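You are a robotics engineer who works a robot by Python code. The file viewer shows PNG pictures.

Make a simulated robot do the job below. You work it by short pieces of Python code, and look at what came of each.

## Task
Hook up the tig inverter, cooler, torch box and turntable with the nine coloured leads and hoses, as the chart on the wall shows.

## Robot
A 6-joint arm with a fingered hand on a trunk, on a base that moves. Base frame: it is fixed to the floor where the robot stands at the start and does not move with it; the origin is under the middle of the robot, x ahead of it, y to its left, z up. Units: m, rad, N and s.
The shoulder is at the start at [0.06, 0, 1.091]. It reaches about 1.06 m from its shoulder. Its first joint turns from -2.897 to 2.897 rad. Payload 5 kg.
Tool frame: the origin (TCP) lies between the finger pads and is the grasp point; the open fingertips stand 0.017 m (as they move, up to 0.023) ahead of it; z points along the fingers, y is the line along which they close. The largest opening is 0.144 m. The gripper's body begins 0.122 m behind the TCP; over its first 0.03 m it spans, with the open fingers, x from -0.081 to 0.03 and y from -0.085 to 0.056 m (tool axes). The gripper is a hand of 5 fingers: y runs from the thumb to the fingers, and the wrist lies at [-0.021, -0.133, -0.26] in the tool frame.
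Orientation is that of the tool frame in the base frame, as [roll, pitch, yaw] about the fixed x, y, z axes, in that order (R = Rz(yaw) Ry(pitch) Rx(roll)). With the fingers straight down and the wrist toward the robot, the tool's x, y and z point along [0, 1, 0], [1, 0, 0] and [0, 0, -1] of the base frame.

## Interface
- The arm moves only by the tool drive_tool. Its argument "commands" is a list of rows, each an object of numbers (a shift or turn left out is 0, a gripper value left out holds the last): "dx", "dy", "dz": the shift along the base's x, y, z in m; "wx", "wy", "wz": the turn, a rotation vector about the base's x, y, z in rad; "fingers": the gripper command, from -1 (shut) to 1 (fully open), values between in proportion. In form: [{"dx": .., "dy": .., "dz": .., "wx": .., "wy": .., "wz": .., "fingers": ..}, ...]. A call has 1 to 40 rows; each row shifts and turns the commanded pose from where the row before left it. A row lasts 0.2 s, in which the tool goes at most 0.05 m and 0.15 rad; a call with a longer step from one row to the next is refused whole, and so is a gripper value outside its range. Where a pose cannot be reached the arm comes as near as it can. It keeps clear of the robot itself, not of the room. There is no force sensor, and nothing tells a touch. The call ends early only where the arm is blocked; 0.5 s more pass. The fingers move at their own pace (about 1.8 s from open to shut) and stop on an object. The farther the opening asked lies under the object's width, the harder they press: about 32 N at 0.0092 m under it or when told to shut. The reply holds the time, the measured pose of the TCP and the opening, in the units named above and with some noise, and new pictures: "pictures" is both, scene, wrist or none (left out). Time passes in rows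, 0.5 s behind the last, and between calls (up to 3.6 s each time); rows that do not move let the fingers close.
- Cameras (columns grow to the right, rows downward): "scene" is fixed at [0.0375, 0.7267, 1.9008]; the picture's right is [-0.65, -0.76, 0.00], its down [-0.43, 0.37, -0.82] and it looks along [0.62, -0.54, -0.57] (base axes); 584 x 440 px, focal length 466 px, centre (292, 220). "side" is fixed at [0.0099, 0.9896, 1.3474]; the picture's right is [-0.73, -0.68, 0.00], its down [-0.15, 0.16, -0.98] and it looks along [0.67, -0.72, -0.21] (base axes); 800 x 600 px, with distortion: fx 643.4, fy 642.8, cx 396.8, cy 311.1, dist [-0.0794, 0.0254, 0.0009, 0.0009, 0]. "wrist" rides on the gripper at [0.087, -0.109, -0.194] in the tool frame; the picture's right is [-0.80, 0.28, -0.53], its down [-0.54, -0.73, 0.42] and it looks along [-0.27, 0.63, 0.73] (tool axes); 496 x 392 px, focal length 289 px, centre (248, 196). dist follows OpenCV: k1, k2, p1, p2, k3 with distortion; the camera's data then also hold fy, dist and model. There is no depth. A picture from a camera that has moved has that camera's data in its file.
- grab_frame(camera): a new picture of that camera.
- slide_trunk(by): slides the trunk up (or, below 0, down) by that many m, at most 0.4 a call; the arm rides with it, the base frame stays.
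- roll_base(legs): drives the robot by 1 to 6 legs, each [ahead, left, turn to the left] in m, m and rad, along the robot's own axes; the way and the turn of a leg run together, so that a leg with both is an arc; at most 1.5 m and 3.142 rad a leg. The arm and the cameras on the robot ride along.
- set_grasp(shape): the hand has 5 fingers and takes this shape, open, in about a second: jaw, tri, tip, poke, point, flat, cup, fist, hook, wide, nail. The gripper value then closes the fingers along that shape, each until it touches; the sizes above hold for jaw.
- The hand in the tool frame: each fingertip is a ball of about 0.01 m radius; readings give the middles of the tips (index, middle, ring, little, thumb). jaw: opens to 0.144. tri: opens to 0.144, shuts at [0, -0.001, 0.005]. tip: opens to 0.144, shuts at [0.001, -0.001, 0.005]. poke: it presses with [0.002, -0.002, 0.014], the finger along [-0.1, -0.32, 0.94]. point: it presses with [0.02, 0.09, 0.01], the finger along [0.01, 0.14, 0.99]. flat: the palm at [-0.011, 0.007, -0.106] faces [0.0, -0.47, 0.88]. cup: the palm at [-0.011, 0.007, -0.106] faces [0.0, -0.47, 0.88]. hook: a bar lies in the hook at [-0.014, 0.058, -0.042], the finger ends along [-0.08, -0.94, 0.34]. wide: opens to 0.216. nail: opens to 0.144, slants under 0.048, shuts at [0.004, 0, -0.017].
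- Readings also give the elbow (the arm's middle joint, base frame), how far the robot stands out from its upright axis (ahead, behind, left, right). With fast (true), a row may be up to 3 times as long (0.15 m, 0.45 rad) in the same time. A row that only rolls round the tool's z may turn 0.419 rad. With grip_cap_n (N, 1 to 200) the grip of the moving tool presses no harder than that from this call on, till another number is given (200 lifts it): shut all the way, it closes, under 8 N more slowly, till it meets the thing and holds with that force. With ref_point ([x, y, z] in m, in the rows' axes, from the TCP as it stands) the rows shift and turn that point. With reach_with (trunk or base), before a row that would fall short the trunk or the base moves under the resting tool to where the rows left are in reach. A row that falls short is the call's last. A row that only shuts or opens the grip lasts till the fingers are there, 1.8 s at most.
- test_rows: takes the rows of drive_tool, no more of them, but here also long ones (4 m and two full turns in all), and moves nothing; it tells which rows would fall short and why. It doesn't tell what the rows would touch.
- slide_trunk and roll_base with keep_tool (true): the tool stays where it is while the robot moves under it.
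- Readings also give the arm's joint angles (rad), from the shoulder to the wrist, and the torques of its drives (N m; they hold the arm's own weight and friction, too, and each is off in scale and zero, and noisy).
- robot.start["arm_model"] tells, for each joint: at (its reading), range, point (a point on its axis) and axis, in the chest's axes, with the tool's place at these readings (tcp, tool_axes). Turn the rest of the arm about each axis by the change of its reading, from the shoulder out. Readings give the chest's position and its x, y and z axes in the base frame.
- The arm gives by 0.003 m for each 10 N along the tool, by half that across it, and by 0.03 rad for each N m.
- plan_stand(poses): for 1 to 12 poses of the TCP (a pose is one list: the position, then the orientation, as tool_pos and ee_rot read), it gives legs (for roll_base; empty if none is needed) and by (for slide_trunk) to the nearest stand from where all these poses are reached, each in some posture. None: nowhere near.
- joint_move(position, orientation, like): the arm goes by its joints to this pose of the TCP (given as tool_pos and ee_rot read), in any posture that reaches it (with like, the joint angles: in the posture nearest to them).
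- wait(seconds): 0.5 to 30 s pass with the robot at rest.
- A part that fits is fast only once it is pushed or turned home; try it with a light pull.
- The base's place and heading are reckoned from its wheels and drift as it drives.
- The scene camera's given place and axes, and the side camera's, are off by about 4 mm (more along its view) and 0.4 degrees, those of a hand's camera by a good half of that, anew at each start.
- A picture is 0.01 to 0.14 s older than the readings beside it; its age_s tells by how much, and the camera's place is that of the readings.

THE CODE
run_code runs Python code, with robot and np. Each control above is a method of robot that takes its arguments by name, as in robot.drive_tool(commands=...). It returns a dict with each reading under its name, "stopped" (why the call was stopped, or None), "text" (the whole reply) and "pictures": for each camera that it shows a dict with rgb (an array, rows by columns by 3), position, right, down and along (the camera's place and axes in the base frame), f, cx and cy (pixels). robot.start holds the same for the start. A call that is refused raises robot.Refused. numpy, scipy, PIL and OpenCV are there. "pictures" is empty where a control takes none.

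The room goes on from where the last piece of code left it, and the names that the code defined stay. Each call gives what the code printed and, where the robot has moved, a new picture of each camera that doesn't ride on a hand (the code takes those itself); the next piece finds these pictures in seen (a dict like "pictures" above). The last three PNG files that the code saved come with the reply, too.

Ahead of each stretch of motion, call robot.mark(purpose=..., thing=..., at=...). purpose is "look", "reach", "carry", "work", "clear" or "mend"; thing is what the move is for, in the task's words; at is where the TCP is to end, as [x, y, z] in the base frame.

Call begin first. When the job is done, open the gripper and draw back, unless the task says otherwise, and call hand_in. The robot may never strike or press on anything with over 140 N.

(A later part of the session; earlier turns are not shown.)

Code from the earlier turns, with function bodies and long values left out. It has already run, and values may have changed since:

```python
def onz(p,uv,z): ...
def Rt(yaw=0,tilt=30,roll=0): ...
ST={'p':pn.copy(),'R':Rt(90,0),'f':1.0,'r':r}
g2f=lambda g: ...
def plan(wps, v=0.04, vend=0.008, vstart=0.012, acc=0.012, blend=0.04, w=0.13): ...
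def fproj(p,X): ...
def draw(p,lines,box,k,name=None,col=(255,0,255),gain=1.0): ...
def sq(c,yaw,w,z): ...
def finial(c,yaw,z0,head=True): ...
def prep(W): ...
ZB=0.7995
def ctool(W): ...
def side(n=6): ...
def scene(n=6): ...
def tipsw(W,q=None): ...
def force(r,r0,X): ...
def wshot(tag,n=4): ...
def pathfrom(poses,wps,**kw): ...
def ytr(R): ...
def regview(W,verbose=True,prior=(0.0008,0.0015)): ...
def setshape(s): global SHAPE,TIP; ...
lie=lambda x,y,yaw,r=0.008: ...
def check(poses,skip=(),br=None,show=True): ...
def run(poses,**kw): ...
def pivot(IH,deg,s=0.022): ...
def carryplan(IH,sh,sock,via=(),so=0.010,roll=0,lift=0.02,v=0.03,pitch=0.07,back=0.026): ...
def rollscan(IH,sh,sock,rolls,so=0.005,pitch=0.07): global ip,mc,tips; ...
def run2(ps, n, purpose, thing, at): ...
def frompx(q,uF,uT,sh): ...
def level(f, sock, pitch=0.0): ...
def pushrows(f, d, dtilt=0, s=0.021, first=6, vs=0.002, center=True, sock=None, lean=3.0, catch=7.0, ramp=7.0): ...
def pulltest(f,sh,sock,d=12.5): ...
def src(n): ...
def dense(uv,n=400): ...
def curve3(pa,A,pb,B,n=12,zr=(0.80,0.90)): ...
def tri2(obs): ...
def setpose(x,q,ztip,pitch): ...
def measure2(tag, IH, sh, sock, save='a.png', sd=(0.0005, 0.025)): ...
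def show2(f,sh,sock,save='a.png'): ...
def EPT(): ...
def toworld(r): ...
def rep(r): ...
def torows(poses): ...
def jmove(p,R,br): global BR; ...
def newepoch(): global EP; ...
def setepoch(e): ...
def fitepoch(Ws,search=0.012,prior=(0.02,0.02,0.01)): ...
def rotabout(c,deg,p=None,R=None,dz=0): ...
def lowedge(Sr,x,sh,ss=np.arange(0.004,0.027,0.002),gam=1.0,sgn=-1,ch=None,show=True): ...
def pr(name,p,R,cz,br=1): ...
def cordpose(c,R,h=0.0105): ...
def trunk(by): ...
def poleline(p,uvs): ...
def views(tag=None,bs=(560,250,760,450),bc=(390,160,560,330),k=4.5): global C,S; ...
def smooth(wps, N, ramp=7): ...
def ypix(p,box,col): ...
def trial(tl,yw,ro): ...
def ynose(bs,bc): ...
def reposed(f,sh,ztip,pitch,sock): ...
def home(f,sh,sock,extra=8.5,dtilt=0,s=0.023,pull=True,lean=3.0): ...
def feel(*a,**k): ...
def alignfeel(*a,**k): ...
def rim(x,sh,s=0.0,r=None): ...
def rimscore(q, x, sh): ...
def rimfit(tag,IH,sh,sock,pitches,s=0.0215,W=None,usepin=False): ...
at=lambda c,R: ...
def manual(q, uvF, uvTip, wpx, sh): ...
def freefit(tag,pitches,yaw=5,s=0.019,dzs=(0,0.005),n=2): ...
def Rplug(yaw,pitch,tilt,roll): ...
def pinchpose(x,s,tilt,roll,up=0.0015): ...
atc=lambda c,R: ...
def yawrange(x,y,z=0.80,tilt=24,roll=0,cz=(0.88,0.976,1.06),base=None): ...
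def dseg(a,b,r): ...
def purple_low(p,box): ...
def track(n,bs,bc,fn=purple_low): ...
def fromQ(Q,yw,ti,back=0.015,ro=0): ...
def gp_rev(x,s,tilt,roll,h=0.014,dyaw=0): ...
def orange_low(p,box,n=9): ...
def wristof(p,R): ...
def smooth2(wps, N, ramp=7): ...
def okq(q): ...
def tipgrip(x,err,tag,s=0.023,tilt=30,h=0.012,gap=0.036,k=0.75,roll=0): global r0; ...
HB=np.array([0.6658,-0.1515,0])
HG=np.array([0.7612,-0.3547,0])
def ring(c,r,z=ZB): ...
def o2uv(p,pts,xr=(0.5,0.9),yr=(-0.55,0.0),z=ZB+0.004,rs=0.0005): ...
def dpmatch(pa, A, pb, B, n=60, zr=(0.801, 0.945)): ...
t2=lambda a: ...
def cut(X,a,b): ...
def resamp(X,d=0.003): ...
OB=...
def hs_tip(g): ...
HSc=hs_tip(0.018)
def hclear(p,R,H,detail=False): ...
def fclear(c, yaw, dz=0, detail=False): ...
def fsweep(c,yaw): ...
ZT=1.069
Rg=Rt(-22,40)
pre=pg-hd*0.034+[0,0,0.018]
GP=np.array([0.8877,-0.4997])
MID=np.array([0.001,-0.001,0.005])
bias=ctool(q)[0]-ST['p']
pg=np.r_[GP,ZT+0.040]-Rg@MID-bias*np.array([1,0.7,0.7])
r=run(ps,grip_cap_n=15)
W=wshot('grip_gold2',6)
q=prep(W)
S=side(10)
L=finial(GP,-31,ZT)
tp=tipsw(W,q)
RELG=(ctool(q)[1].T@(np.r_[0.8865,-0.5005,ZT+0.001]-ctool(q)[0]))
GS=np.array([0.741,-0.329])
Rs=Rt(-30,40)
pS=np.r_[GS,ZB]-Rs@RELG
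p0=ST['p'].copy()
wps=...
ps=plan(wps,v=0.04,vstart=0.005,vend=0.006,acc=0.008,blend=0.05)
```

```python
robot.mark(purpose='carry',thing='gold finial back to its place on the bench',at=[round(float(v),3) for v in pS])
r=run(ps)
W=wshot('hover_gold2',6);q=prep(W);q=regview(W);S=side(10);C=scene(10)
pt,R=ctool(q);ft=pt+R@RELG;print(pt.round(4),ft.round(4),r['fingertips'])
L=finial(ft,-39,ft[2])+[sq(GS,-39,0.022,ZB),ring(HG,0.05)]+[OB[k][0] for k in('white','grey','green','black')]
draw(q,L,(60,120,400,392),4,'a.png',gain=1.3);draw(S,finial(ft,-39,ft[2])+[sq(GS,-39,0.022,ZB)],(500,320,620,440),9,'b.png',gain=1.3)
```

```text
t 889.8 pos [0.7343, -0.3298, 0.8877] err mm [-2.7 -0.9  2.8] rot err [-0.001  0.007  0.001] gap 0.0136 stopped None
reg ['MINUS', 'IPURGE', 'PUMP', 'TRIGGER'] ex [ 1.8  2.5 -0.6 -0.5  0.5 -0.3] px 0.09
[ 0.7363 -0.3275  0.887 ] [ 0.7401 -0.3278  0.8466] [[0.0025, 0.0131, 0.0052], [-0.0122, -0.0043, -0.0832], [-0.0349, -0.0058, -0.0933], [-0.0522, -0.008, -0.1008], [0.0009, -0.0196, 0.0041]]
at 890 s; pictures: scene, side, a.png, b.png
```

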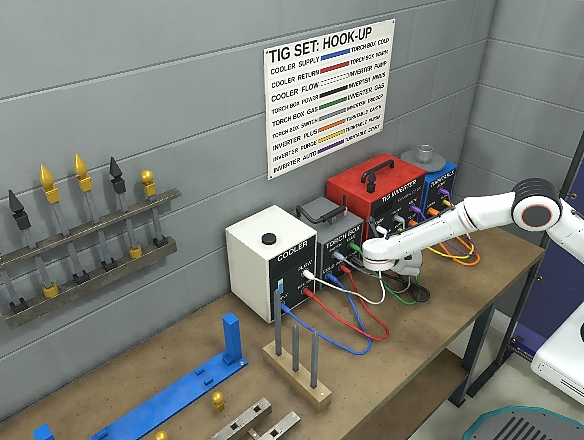

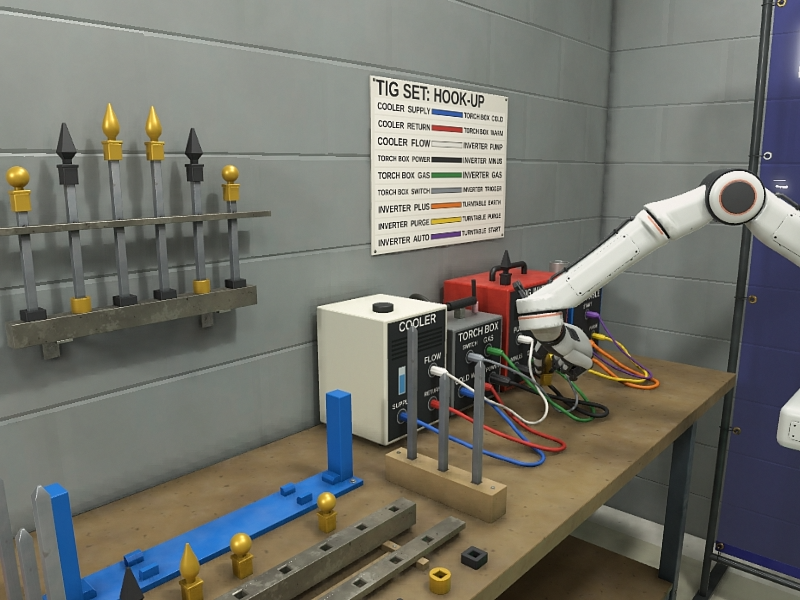

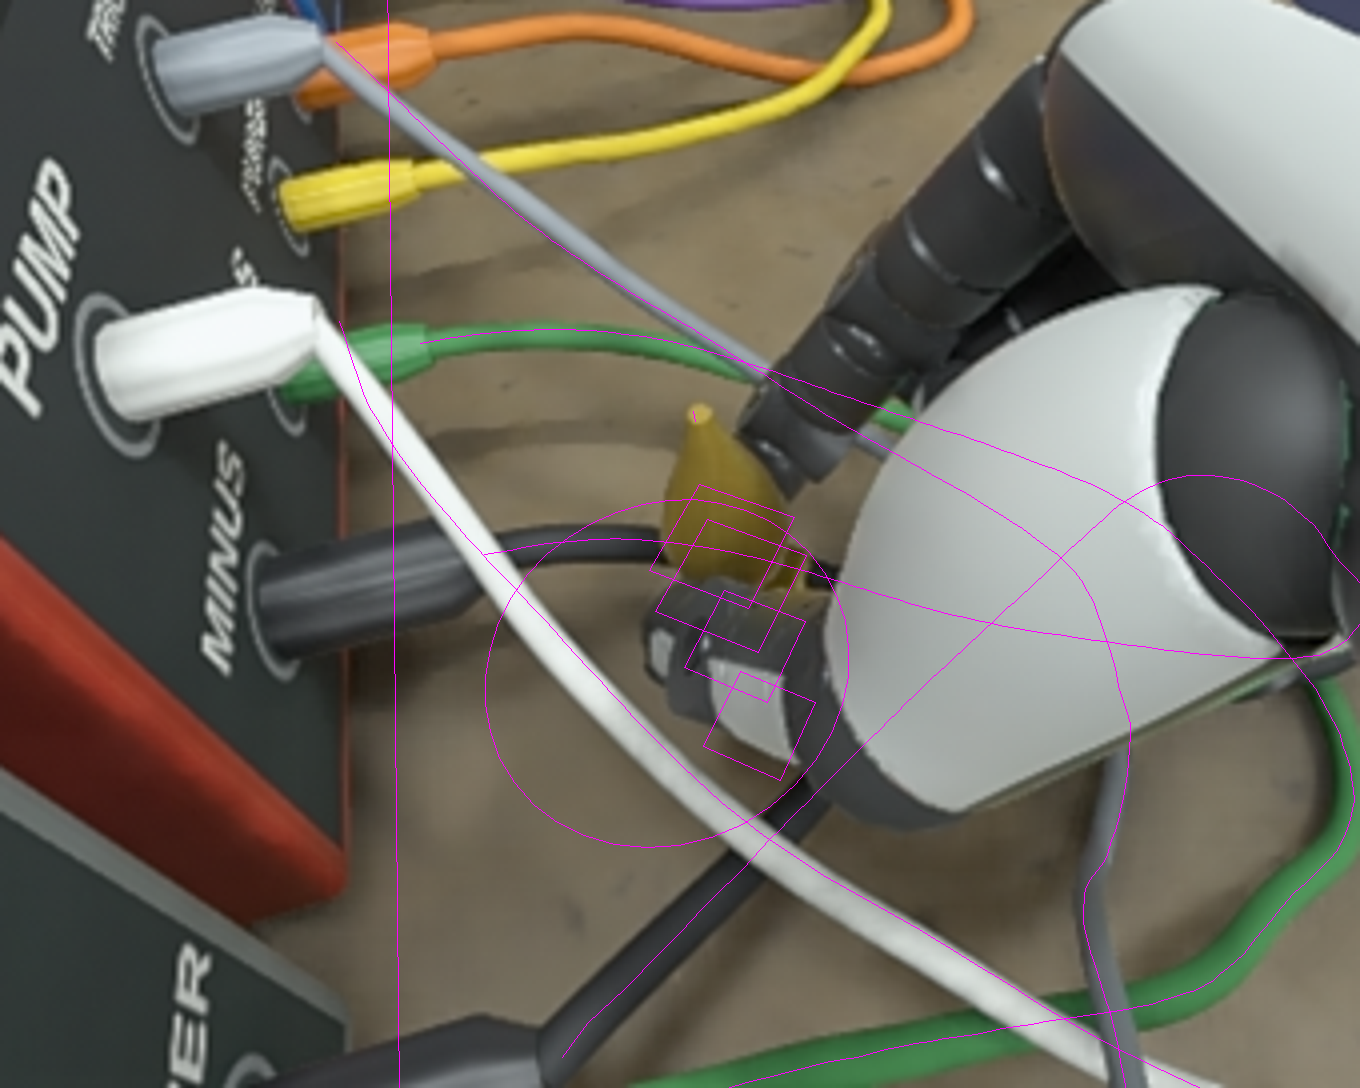

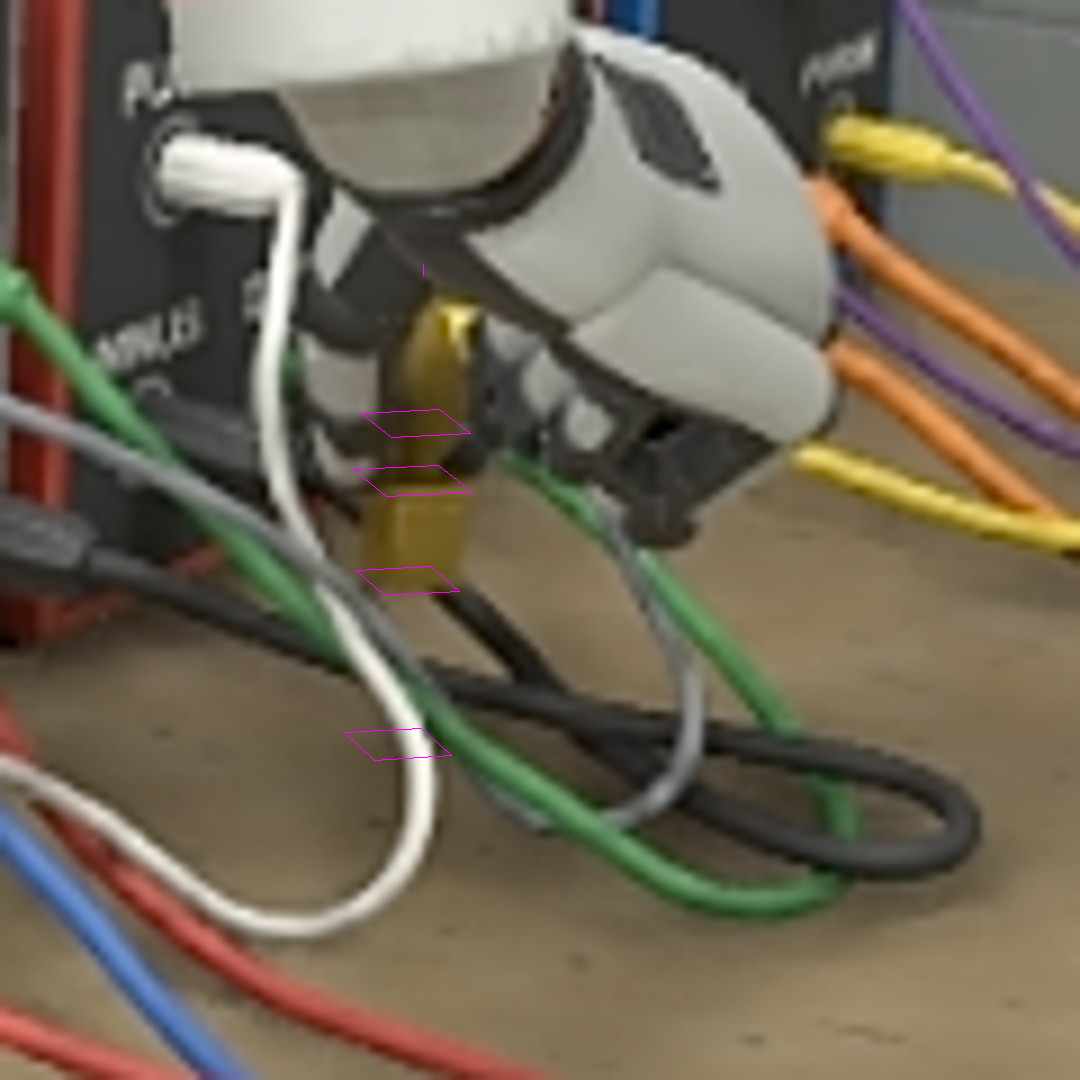

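```python
r0=r
tgt=ST['p']+np.r_[0.0012,-0.0003,ZB-0.0008-ft[2]]
ps=plan([(tgt,None,None)],v=0.012,vstart=0.006,vend=0.002,acc=0.004)
print([round(p[2]-tgt[2],4) for p,_,_ in ps]);check(ps)
r=run(ps)
W=wshot('down_gold2',6);q=prep(W);q=regview(W);S=side(10)
pt,R=ctool(q);ft=pt+R@RELG;print(pt.round(4),ft.round(4),r['fingertips'],force(r,r0,ft))
L=finial(ft,-39,ZB)+[ring(HG,0.05)]
draw(q,L,(60,120,400,392),4,'a.png',gain=1.3);draw(S,finial(ft,-39,ZB),(500,320,620,440),9,'b.png',gain=1.3)
```

```text
[np.float64(0.0408), np.float64(0.0307), np.float64(0.0199), np.float64(0.0101), np.float64(0.0034), np.float64(0.0)]
rows 6 clear (0.0259, 'bench', 0, 5) J4 -1.35..-1.34 J5 1.60..1.64 J6 2.79..2.84 elbow 1.35..1.37 maxstep 0.02
t 891.5 pos [0.7368, -0.3307, 0.8401] err mm [-1.4 -1.5  3. ] rot err [-0.002  0.005  0.001] gap 0.0122 stopped None
reg ['MINUS', 'IGAS', 'PUMP', 'TRIGGER', 'AUTO'] ex [ 1.8  0.7 -1.2  0.7  0.2  0. ] px 0.03
[ 0.7387 -0.3287  0.8388] [ 0.7425 -0.3289  0.7983] [[0.0013, 0.0134, 0.0056], [-0.0122, -0.0043, -0.0832], [-0.0349, -0.0058, -0.0933], [-0.0522, -0.008, -0.1008], [0.0, -0.0187, 0.0041]] (array([ 0.6, -0.3,  2.4]), array([ 0.03, -0.29,  0.2 ,  0.11, -0.05,  0.07]))
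at 891 s; pictures: scene, side, a.png, b.png
```

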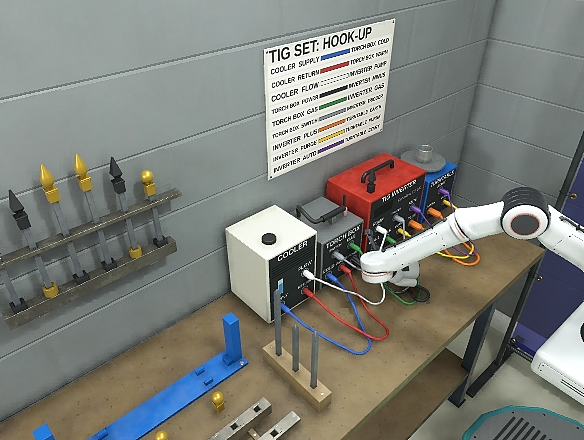

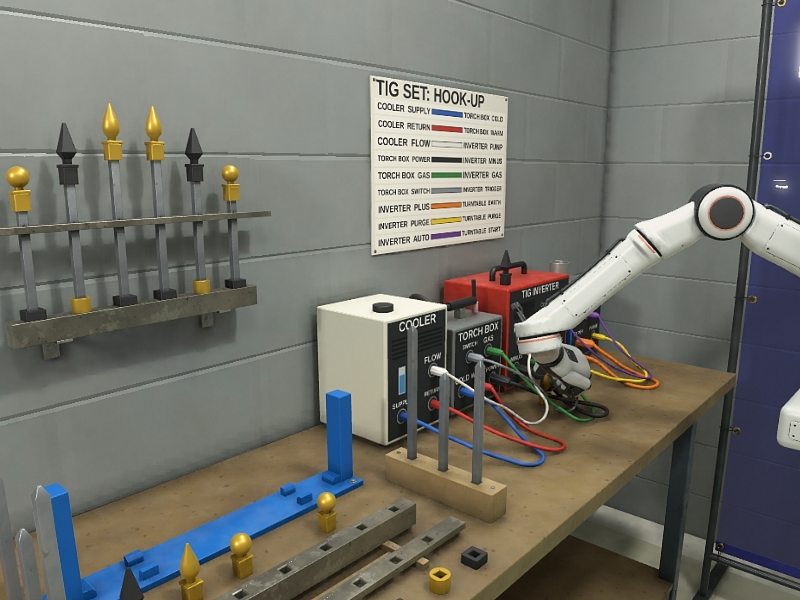

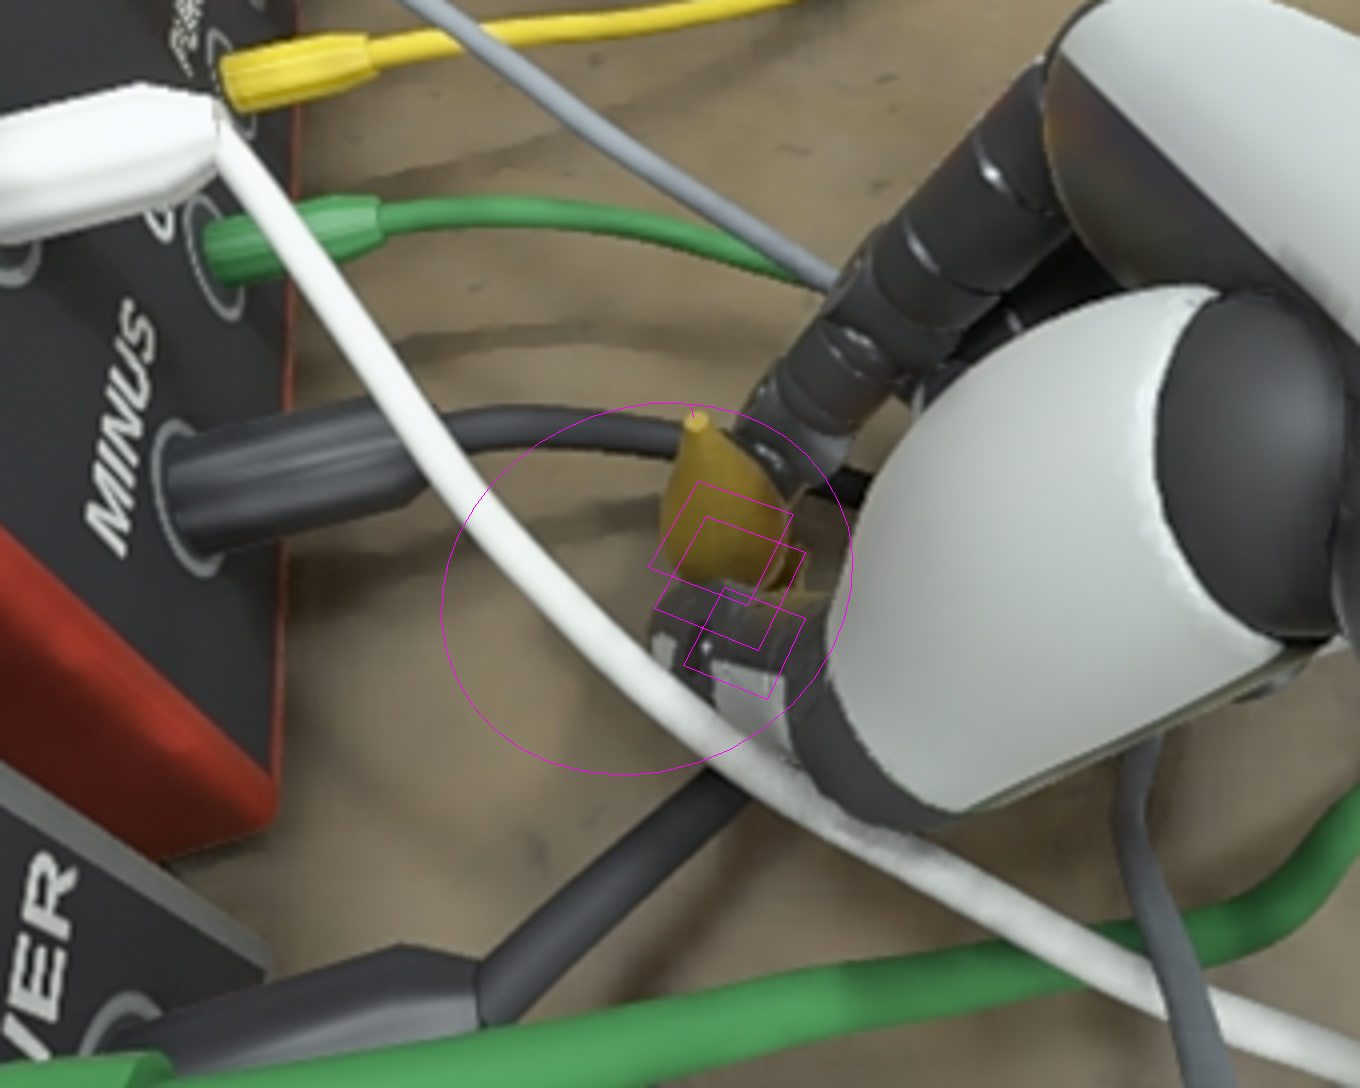

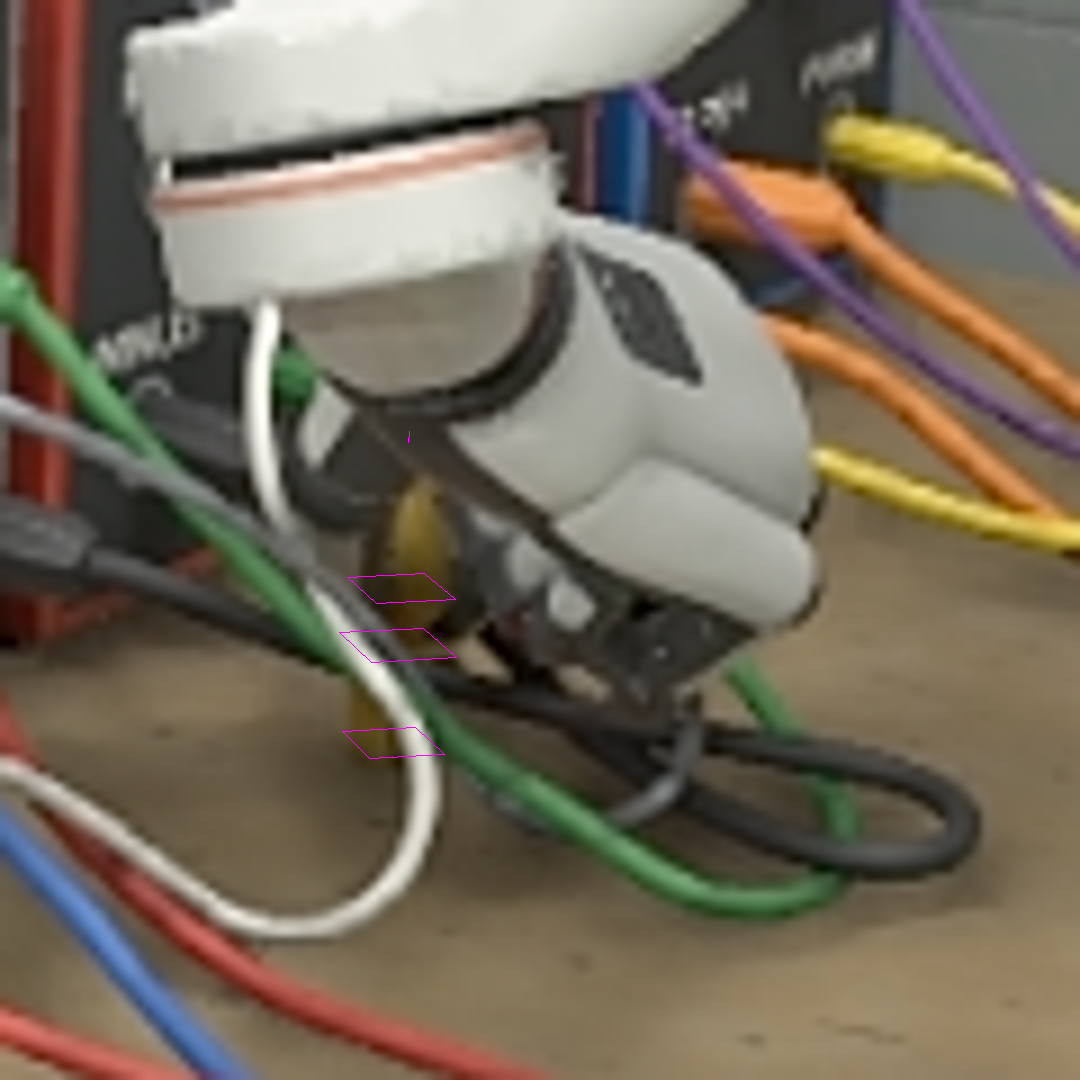

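```python
GF=np.array([0.7428,-0.3286]);p0=ST['p'].copy();R0=ST['R'].copy();off=pt-p0;print(off.round(4))
BP=np.array([0.8875,-0.3655]);Rb=Rt(-1,33);pb=np.r_[BP,ZT+0.037]-Rb@MID;preb=pb+[-0.034,0,0.018]
p1=p0-R0[:,1]*0.0015+[0,0,0.0008]
ps=[(p0*0.5+p1*0.5,R0,g2f(0.022)),(p1,R0,g2f(0.036)),(p1,R0,g2f(0.036))]
ps=pathfrom(ps,[(p1-R0[:,2]*0.03,R0,0.036,0.01),(p1-R0[:,2]*0.06+[0,0,0.025],R0,0.036,0.025),(np.array([0.73,-0.345,1.06]),Rt(-14,37),0.045,0.045),(np.array([0.79,-0.365,1.135]),Rt(-3,33),0.05,0.04),(preb,Rb,0.05)],v=0.035,vstart=0.005,blend=0.05)
check(ps,skip=('finG',))
def fin2hand(c,p,R,g):
    H=hs_tip(g);Cc=H[:,:3]@R.T+p;z=Cc[:,2]-ZB;best=9
    for zz,rr in((0.005,.016),(0.025,.017),(0.036,.007),(0.046,.0135),(0.055,.013),(0.07,.008),(0.085,.003)):
        d=np.hypot(np.maximum(np.hypot(Cc[:,0]-c[0],Cc[:,1]-c[1])-rr,0),z-zz)-H[:,3];best=min(best,d.min())
    return round(best,4)
for p,R,f in ps:
    g=(f+1)*0.072+0.002;print(p.round(3),ytr(R),round(g,3),hclear(p+off,R,hs_tip(g),True),fin2hand(GF,p+off,R,g))
```

```text
[0.0005 0.0005 0.0017]
rows 18 clear (0.0165, 'finB', 8, 17) J4 -1.38..-1.29 J5 1.45..1.69 J6 1.98..2.84 elbow 1.22..1.60 maxstep 0.15
[ 0.739 -0.329  0.837] [-30.  40.  -0.] 0.024 (np.float64(-0.0016), np.str_('grey'), np.int64(19)) 0.0018
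[ 0.739 -0.328  0.838] [-30.  40.  -0.] 0.038 (np.float64(-0.0038), np.str_('black'), np.int64(0)) 0.0066
[ 0.739 -0.328  0.838] [-30.  40.  -0.] 0.038 (np.float64(-0.0038), np.str_('black'), np.int64(0)) 0.0066
[ 0.734 -0.325  0.844] [-30.  40.  -0.] 0.038 (np.float64(0.0005), np.str_('black'), np.int64(8)) 0.0058
[ 0.729 -0.322  0.852] [-30.  40.  -0.] 0.038 (np.float64(0.0017), np.str_('black'), np.int64(8)) 0.0083
[ 0.724 -0.319  0.86 ] [-30.  40.  -0.] 0.038 (np.float64(0.0073), np.str_('white'), np.int64(10)) 0.0111
[ 0.719 -0.316  0.871] [-30.  40.  -0.] 0.038 (np.float64(0.008), np.str_('white'), np.int64(9)) 0.0188
[ 0.712 -0.312  0.892] [-30.  40.  -0.] 0.038 (np.float64(0.0103), np.str_('white'), np.int64(8)) 0.0305
[ 0.708 -0.312  0.916] [-29.3  39.9  -0. ] 0.038 (np.float64(0.0244), np.str_('white'), np.int64(8)) 0.0416
[ 0.712 -0.318  0.947] [-26.   39.2  -0.1] 0.04 (np.float64(0.0478), np.str_('white'), np.int64(8)) 0.0615
[ 0.718 -0.328  0.988] [-21.7  38.4  -0.1] 0.043 (np.float64(0.0804), np.str_('white'), np.int64(8)) 0.0955
[ 0.726 -0.338  1.029] [-17.2  37.6  -0.1] 0.045 (np.float64(0.0968), 'furn', -1) 0.1344
[ 0.739 -0.347  1.066] [-12.9  36.6  -0. ] 0.047 (np.float64(0.0852), 'furn', -1) 0.1701
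[ 0.759 -0.355  1.097] [-8.6 35.  -0.1] 0.049 (np.float64(0.1462), np.str_('plugs'), np.int64(0)) 0.2019
[ 0.784 -0.362  1.124] [-4.3 33.5 -0. ] 0.051 (np.float64(0.1692), np.str_('plugs'), np.int64(0)) 0.2316
[ 0.813 -0.365  1.132] [-2.3 33.  -0. ] 0.052 (np.float64(0.1772), np.str_('plugs'), np.int64(0)) 0.2457
[ 0.837 -0.366  1.129] [-1.4 33.  -0. ] 0.052 (np.float64(0.1748), np.str_('plugs'), np.int64(0)) 0.2508
[ 0.85  -0.366  1.128] [-1. 33. -0.] 0.052 (np.float64(0.1735), np.str_('plugs'), np.int64(0)) 0.2529
at 891 s; pictures: none, as the robot has not moved
```

```python
robot.mark(purpose='clear',thing='gold finial',at=[round(float(v),3) for v in p1])
ps=ps[:2]+ps[3:]
r=run2(ps,2,'reach','black finial parked on the inverter',pb)
W=wshot('pre_blk2',6);q=prep(W);S=side(10);C=scene(10)
L=finial(BP,0,ZT)
tp=tipsw(W,q);print(tp.round(4),ctool(q)[0].round(4))
draw(q,L,(150,170,330,350),6,'a.png',gain=1.6);draw(S,finial(GF,-39,ZB)+[ring(HG,0.05)],(500,320,620,440),9,'b.png',gain=1.3)
uv=fproj(C,np.r_[GF,0.84][None])[0].astype(int);draw(C,finial(GF,-39,ZB)+[ring(HG,0.05)],(uv[0]-40,uv[1]-35,uv[0]+40,uv[1]+35),12,'c.png',gain=1.3)
```

```text
t 893.2 pos [0.7379, -0.329, 0.8395] err mm [-1.  -1.1  1.6] rot err [-0.001  0.007  0.001] gap 0.0356 stopped None
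t 896.9 pos [0.8483, -0.3687, 1.1283] err mm [-1.6 -2.3  0.7] rot err [0.    0.009 0.   ] gap 0.049 stopped None
[[ 0.852  -0.4011  1.1235]
 [ 0.8515 -0.3307  1.1247]] [ 0.8488 -0.3668  1.1278]
at 897 s; pictures: scene, side, a.png, b.png, c.png
```

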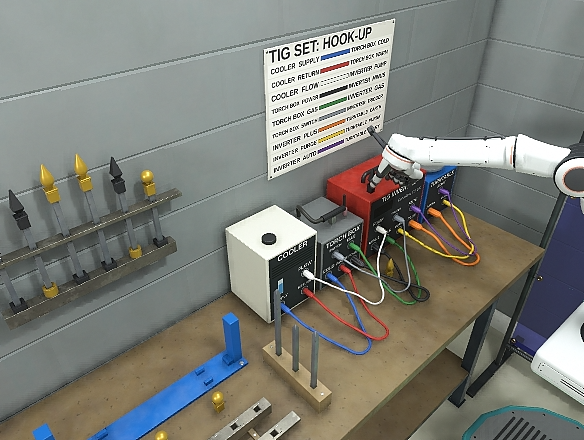

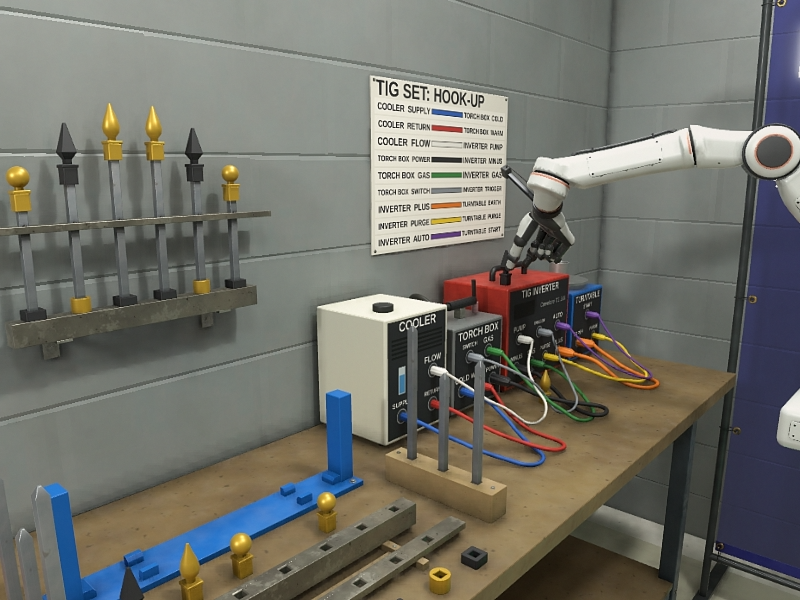

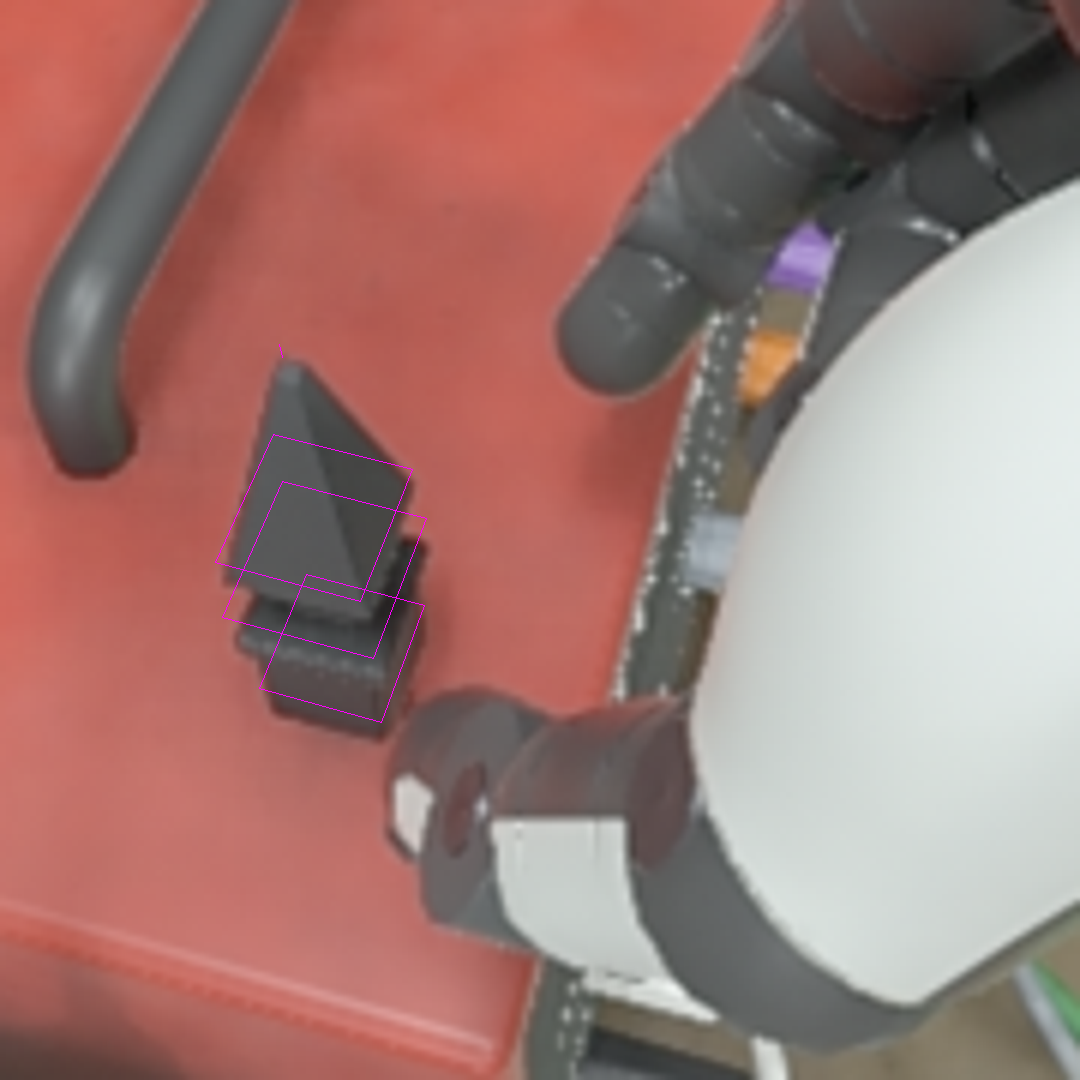

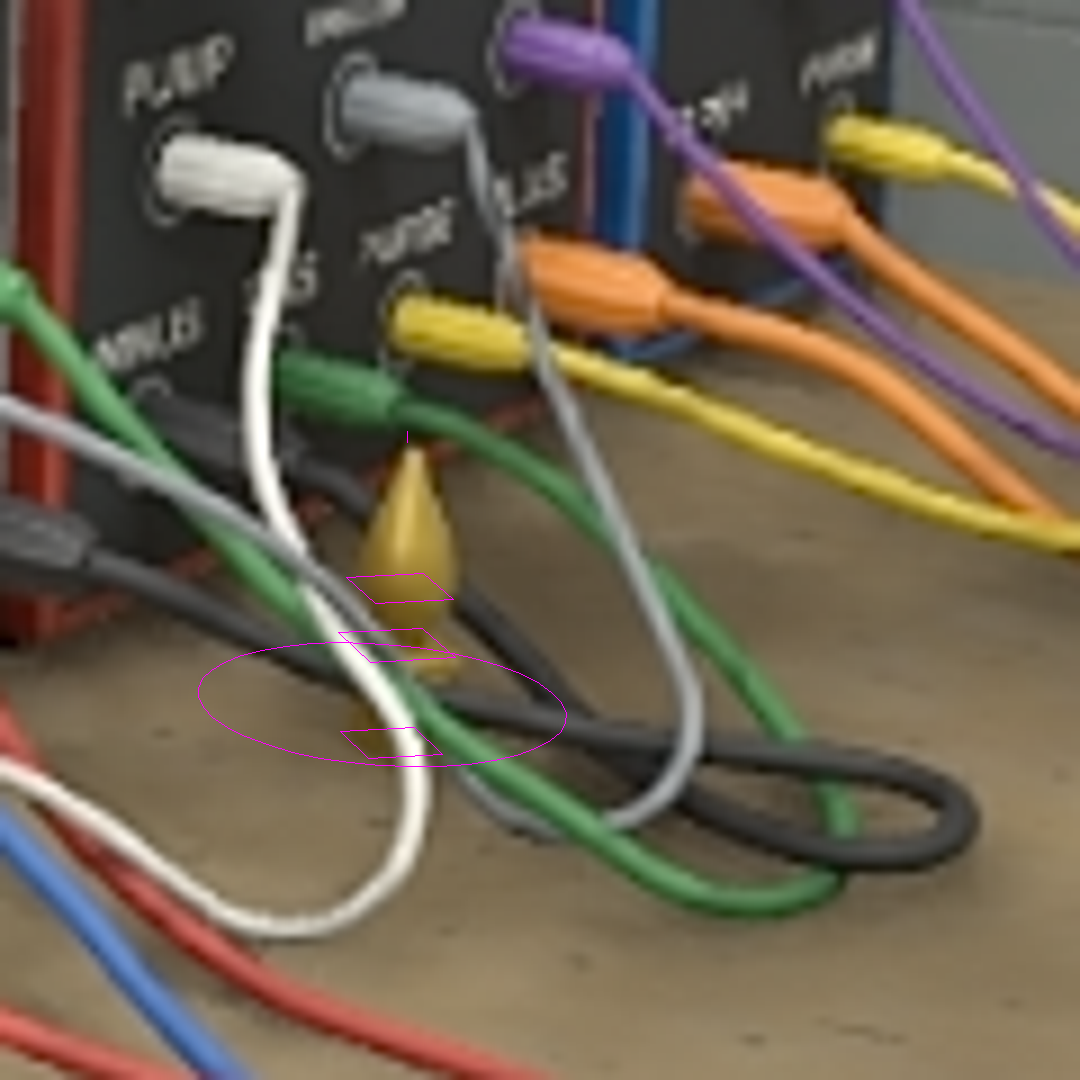

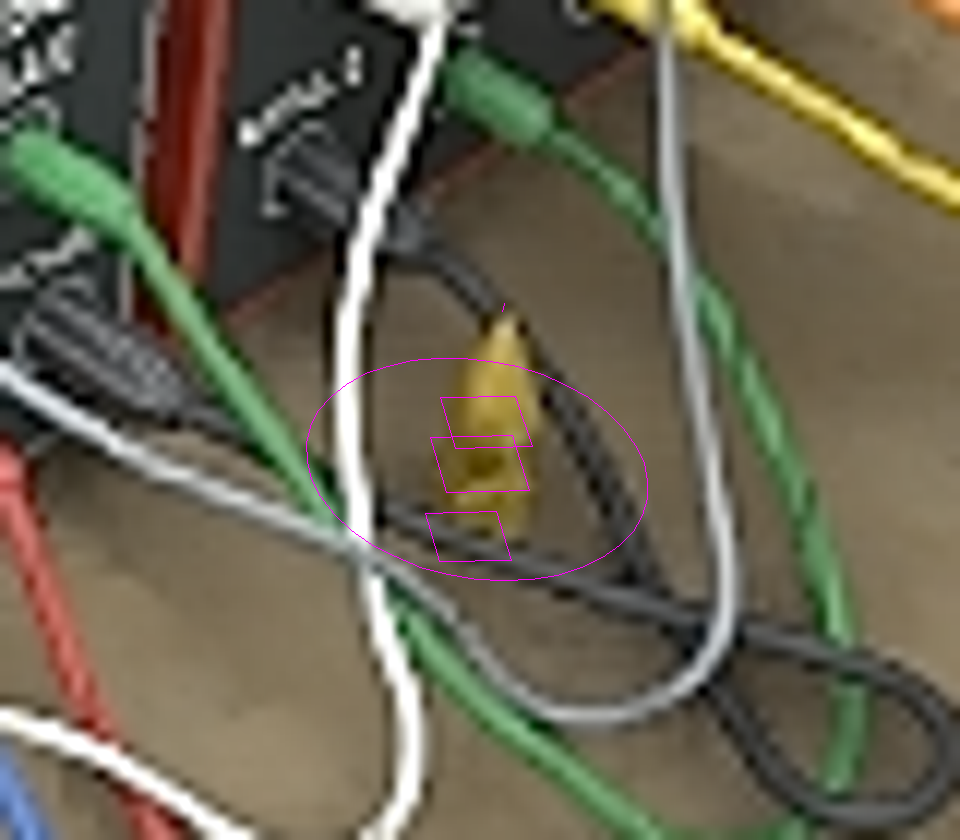

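```python
f6=lambda u,v:np.array([u/6+150,v/6+170])
d=[onz(q,f6(*a),ZT+z)-onz(q,f6(*b),ZT+z) for a,b,z in(((386,740),(381,722),0),((268,712),(262,688),0),((368,612),(361,600),0.044),((224,580),(217,562),0.044),((413,480),(412,469),0.044),((290,370),(283,360),0.085))]
print(np.round(d,4));BP=BP+np.mean(d,0)[:2];print(BP.round(4))
bias=ctool(q)[0]-ST['p'];print(bias.round(4))
MID=np.array([0.001,-0.0015,0.005])
pb=np.r_[BP,ZT+0.0372]-Rb@MID-bias
ps=plan([(pb,Rb,0.038)],v=0.015,vend=0.005);ps+=[(pb,Rb,-1.0)]
check(ps,skip=('finG','finB'))
r=run(ps,grip_cap_n=15)
W=wshot('grip_blk2',6);q=prep(W);S=side(10)
L=finial(BP,0,ZT);tp=tipsw(W,q);print(tp.round(4),tp.mean(0).round(4),ctool(q)[0].round(4),r['fingertips'])
draw(q,L,(150,170,330,350),6,'a.png',gain=1.6);draw(S,L,(470,215,560,300),10,'b.png',gain=1.3)
```

```text
[[-0.0018  0.0026  0.    ]
 [-0.0025  0.0035  0.    ]
 [-0.0016  0.0014  0.    ]
 [-0.0021  0.0023  0.    ]
 [-0.0008  0.0017  0.    ]
 [-0.0014  0.0012  0.    ]]
[ 0.8858 -0.3634]
[-0.0011 -0.0004  0.0001]
rows 4 clear (0.0281, 'inv', 0, 2) J4 -1.28..-1.28 J5 1.45..1.46 J6 1.95..1.97 elbow 1.07..1.17 maxstep 0.05
t 899.6 pos [0.8826, -0.3654, 1.1107] err mm [-0.7 -0.9  1. ] rot err [-0.     0.003 -0.   ] gap 0.0127 stopped None
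[[ 0.8866 -0.3789  1.1078]
 [ 0.8857 -0.3468  1.1075]] [ 0.8861 -0.3629  1.1076] [ 0.8829 -0.3665  1.1109] [[0.0015, 0.0123, 0.0048], [-0.0118, -0.0062, -0.0754], [-0.0351, -0.0102, -0.0858], [-0.0511, -0.0103, -0.0948], [0.0002, -0.0197, 0.0042]]
at 900 s; pictures: scene, side, a.png, b.png
```

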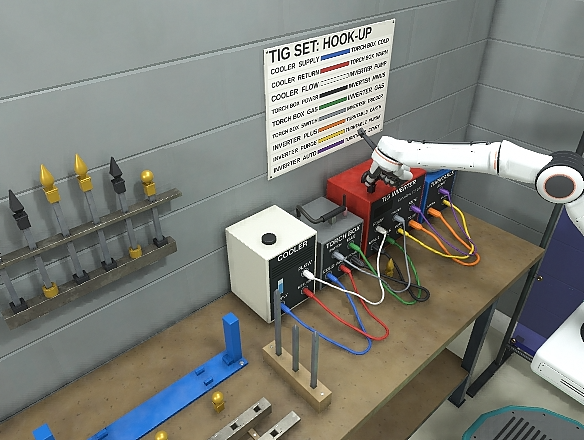

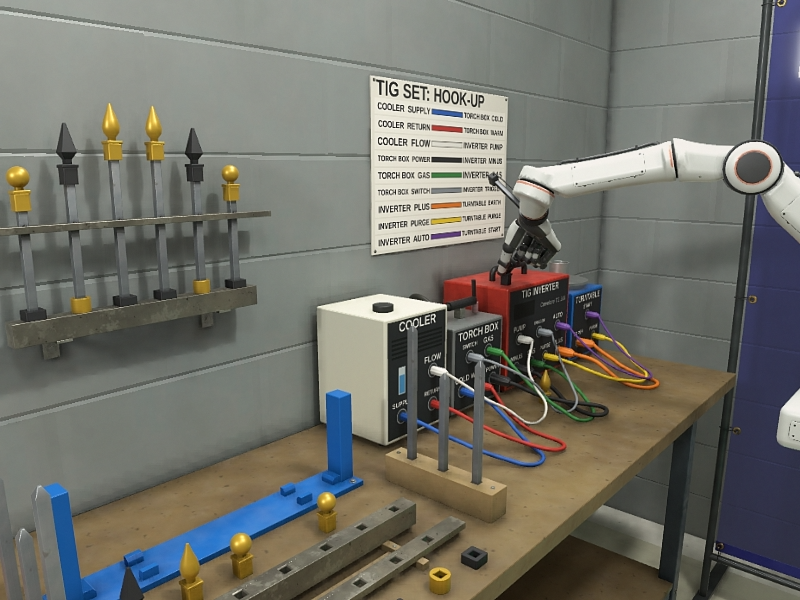

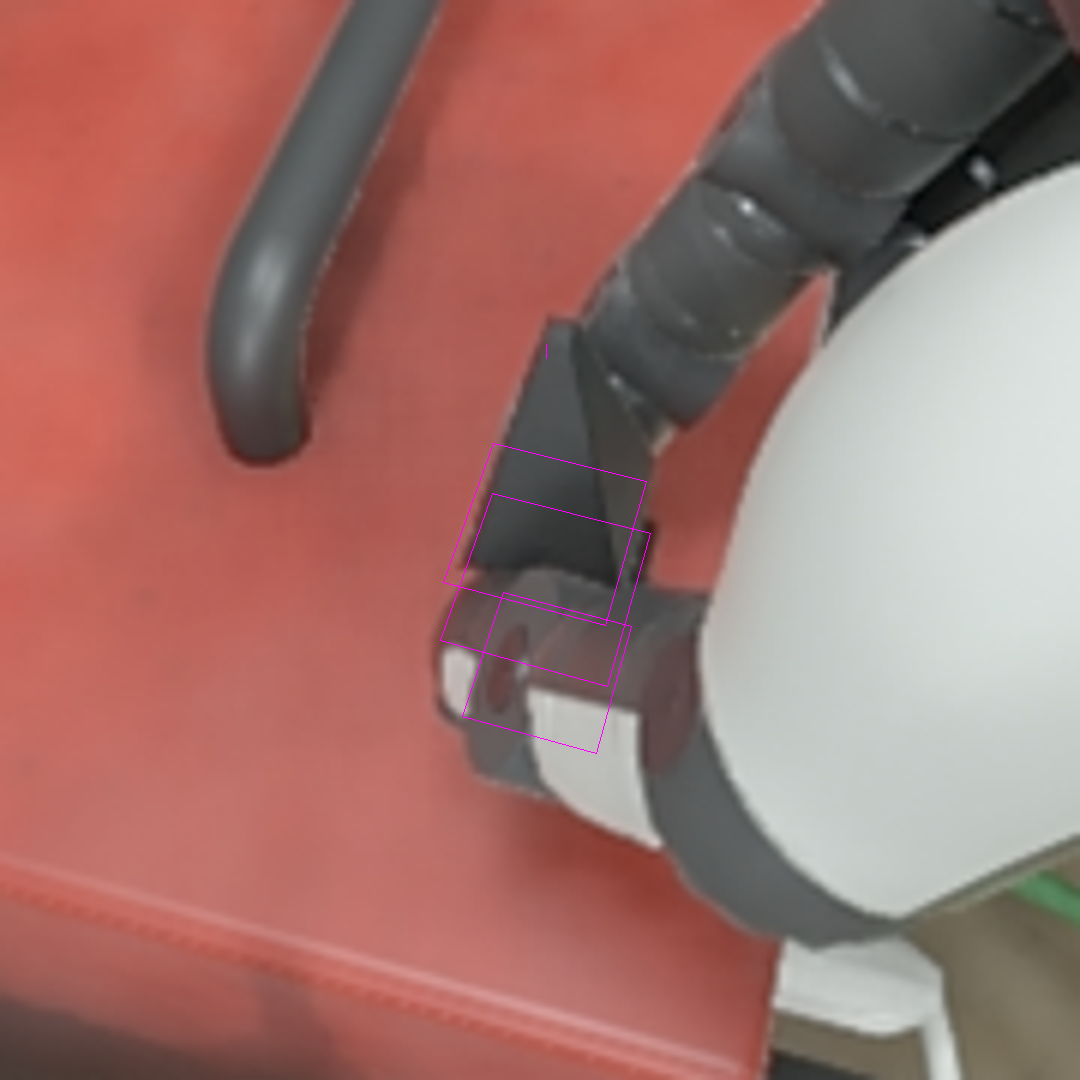

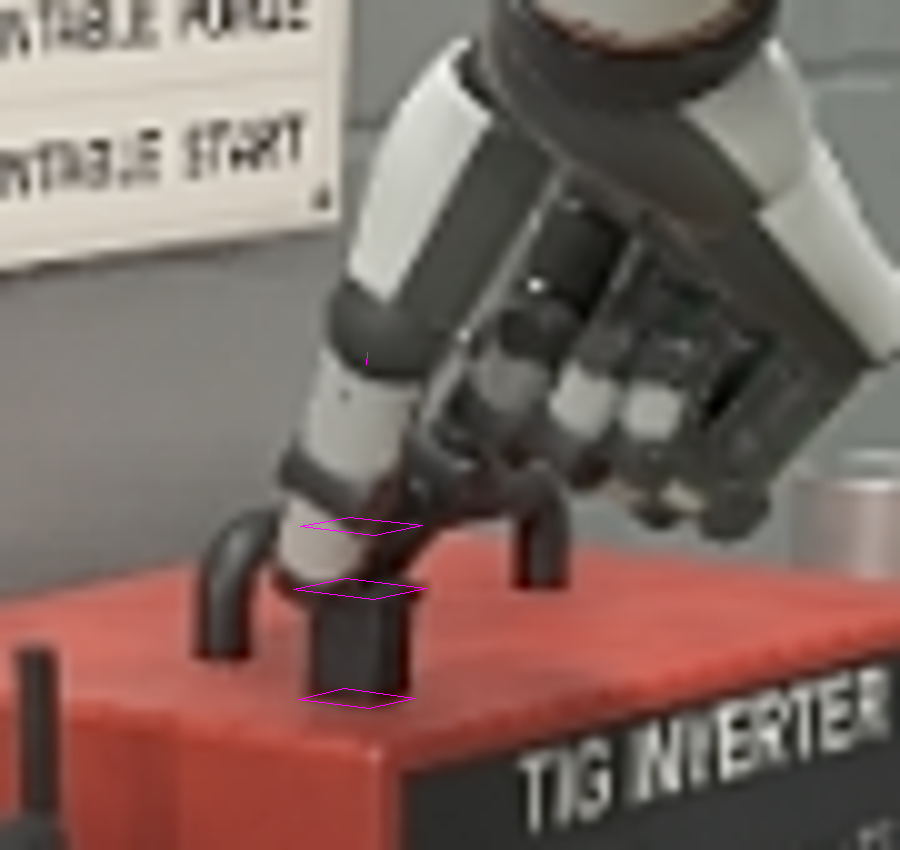

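```python
pt,R=ctool(q);RELB=R.T@(np.r_[0.8852,-0.3645,ZT+0.001]-pt);print(RELB.round(4))
BS=np.array([0.6405,-0.173]);Rs=Rt(-4,33);pS=np.r_[BS,ZB]-Rs@RELB;print(pS.round(4),np.linalg.norm(BS-HB[:2]))
C=scene(10);L=[OB[k][0] for k in('white','grey','green','red')]+finial(BS,-3,ZB)+[ring(HB,0.05)]
draw(S,L,(470,360,600,470),9,'a.png',gain=1.2);uv=fproj(C,np.r_[BS,0.83][None])[0].astype(int);draw(C,L,(uv[0]-45,uv[1]-40,uv[0]+45,uv[1]+30),12,'b.png',gain=1.2)
p0=ST['p'].copy()
wps=[(p0+[-0.004,0,0.016],Rb,None,0.012),(np.array([0.79,-0.325,1.128]),Rt(-1.5,33),None,0.035),(pS+[0.004,-0.004,0.17],Rs,None,0.045),(pS+[0,0,0.03],Rs,None,0.025)]
ps=plan(wps,v=0.045,vstart=0.005,vend=0.006,acc=0.008,blend=0.06)
check(ps,skip=('finG','finB'))
for p,R_,f in ps:
    ft=p+R_@RELB;print(p.round(3),'foot',ft.round(3),fclear(ft,-3,ft[2]-ZB,True),hclear(p,R_,HSc,True))
for dz in(0.015,0):print(fclear(BS,-3,dz,True),hclear(pS+[0,0,dz],Rs,hs_tip(0.014),True),hclear(pS+[0,0,dz],Rs,hs_tip(0.036),True))
```

```text
[-0.0203 -0.0021  0.0356]
[ 0.638  -0.175   0.8404] 0.03320150598993966
rows 18 clear (0.0366, 'inv', 0, 0) J4 -1.33..-1.28 J5 1.42..1.60 J6 1.93..2.78 elbow 1.07..1.67 maxstep 0.10
[ 0.881 -0.364  1.118] foot [ 0.884 -0.362  1.077] (np.float64(0.1349), np.str_('plugs')) (np.float64(0.1645), np.str_('plugs'), np.int64(0))
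[ 0.875 -0.362  1.125] foot [ 0.877 -0.36   1.085] (np.float64(0.1409), np.str_('plugs')) (np.float64(0.1701), np.str_('plugs'), np.int64(0))
[ 0.858 -0.355  1.126] foot [ 0.86  -0.353  1.085] (np.float64(0.1406), np.str_('plugs')) (np.float64(0.1684), np.str_('plugs'), np.int64(0))
[ 0.834 -0.344  1.127] foot [ 0.836 -0.342  1.086] (np.float64(0.1419), np.str_('plugs')) (np.float64(0.1684), np.str_('plugs'), np.int64(0))
[ 0.805 -0.329  1.124] foot [ 0.807 -0.327  1.084] (np.float64(0.1419), np.str_('plugs')) (np.float64(0.1673), np.str_('plugs'), np.int64(0))
[ 0.777 -0.311  1.115] foot [ 0.78  -0.309  1.074] (np.float64(0.1383), np.str_('plugs')) (np.float64(0.1625), np.str_('plugs'), np.int64(0))
[ 0.75  -0.285  1.096] foot [ 0.752 -0.283  1.055] (np.float64(0.1206), np.str_('plugs')) (np.float64(0.1474), np.str_('plugs'), np.int64(8))
[ 0.722 -0.258  1.074] foot [ 0.724 -0.256  1.033] (np.float64(0.1057), np.str_('plugs')) (np.float64(0.11), 'furn', -1)
[ 0.694 -0.231  1.052] foot [ 0.697 -0.229  1.011] (np.float64(0.1029), np.str_('grey')) (np.float64(0.1282), np.str_('grey'), np.int64(8))
[ 0.67  -0.207  1.032] foot [ 0.672 -0.205  0.991] (np.float64(0.0876), np.str_('grey')) (np.float64(0.1149), np.str_('grey'), np.int64(8))
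[ 0.655 -0.192  1.011] foot [ 0.658 -0.19   0.97 ] (np.float64(0.0794), np.str_('grey')) (np.float64(0.1061), np.str_('grey'), np.int64(8))
[ 0.647 -0.184  0.992] foot [ 0.649 -0.182  0.951] (np.float64(0.0722), np.str_('grey')) (np.float64(0.0975), np.str_('grey'), np.int64(0))
[ 0.642 -0.179  0.971] foot [ 0.645 -0.177  0.93 ] (np.float64(0.0642), np.str_('grey')) (np.float64(0.0851), np.str_('grey'), np.int64(0))
[ 0.64  -0.177  0.947] foot [ 0.643 -0.175  0.906] (np.float64(0.0576), np.str_('grey')) (np.float64(0.0716), np.str_('grey'), np.int64(0))
[ 0.64  -0.176  0.922] foot [ 0.642 -0.174  0.881] (np.float64(0.0441), np.str_('white')) (np.float64(0.0604), np.str_('grey'), np.int64(0))
[ 0.639 -0.176  0.898] foot [ 0.641 -0.174  0.857] (np.float64(0.0289), np.str_('white')) (np.float64(0.046), np.str_('white'), np.int64(0))
[ 0.638 -0.175  0.88 ] foot [ 0.641 -0.173  0.839] (np.float64(0.0188), np.str_('white')) (np.float64(0.0334), np.str_('white'), np.int64(0))
[ 0.638 -0.175  0.87 ] foot [ 0.64  -0.173  0.83 ] (np.float64(0.0168), np.str_('white')) (np.float64(0.0273), np.str_('white'), np.int64(0))
(np.float64(0.0162), np.str_('white')) (np.float64(0.0196), np.str_('white'), np.int64(0)) (np.float64(0.0168), np.str_('white'), np.int64(0))
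(np.float64(0.0128), np.str_('red')) (np.float64(0.0129), np.str_('white'), np.int64(0)) (np.float64(0.0117), np.str_('white'), np.int64(0))
at 900 s; pictures: a.png, b.png
```

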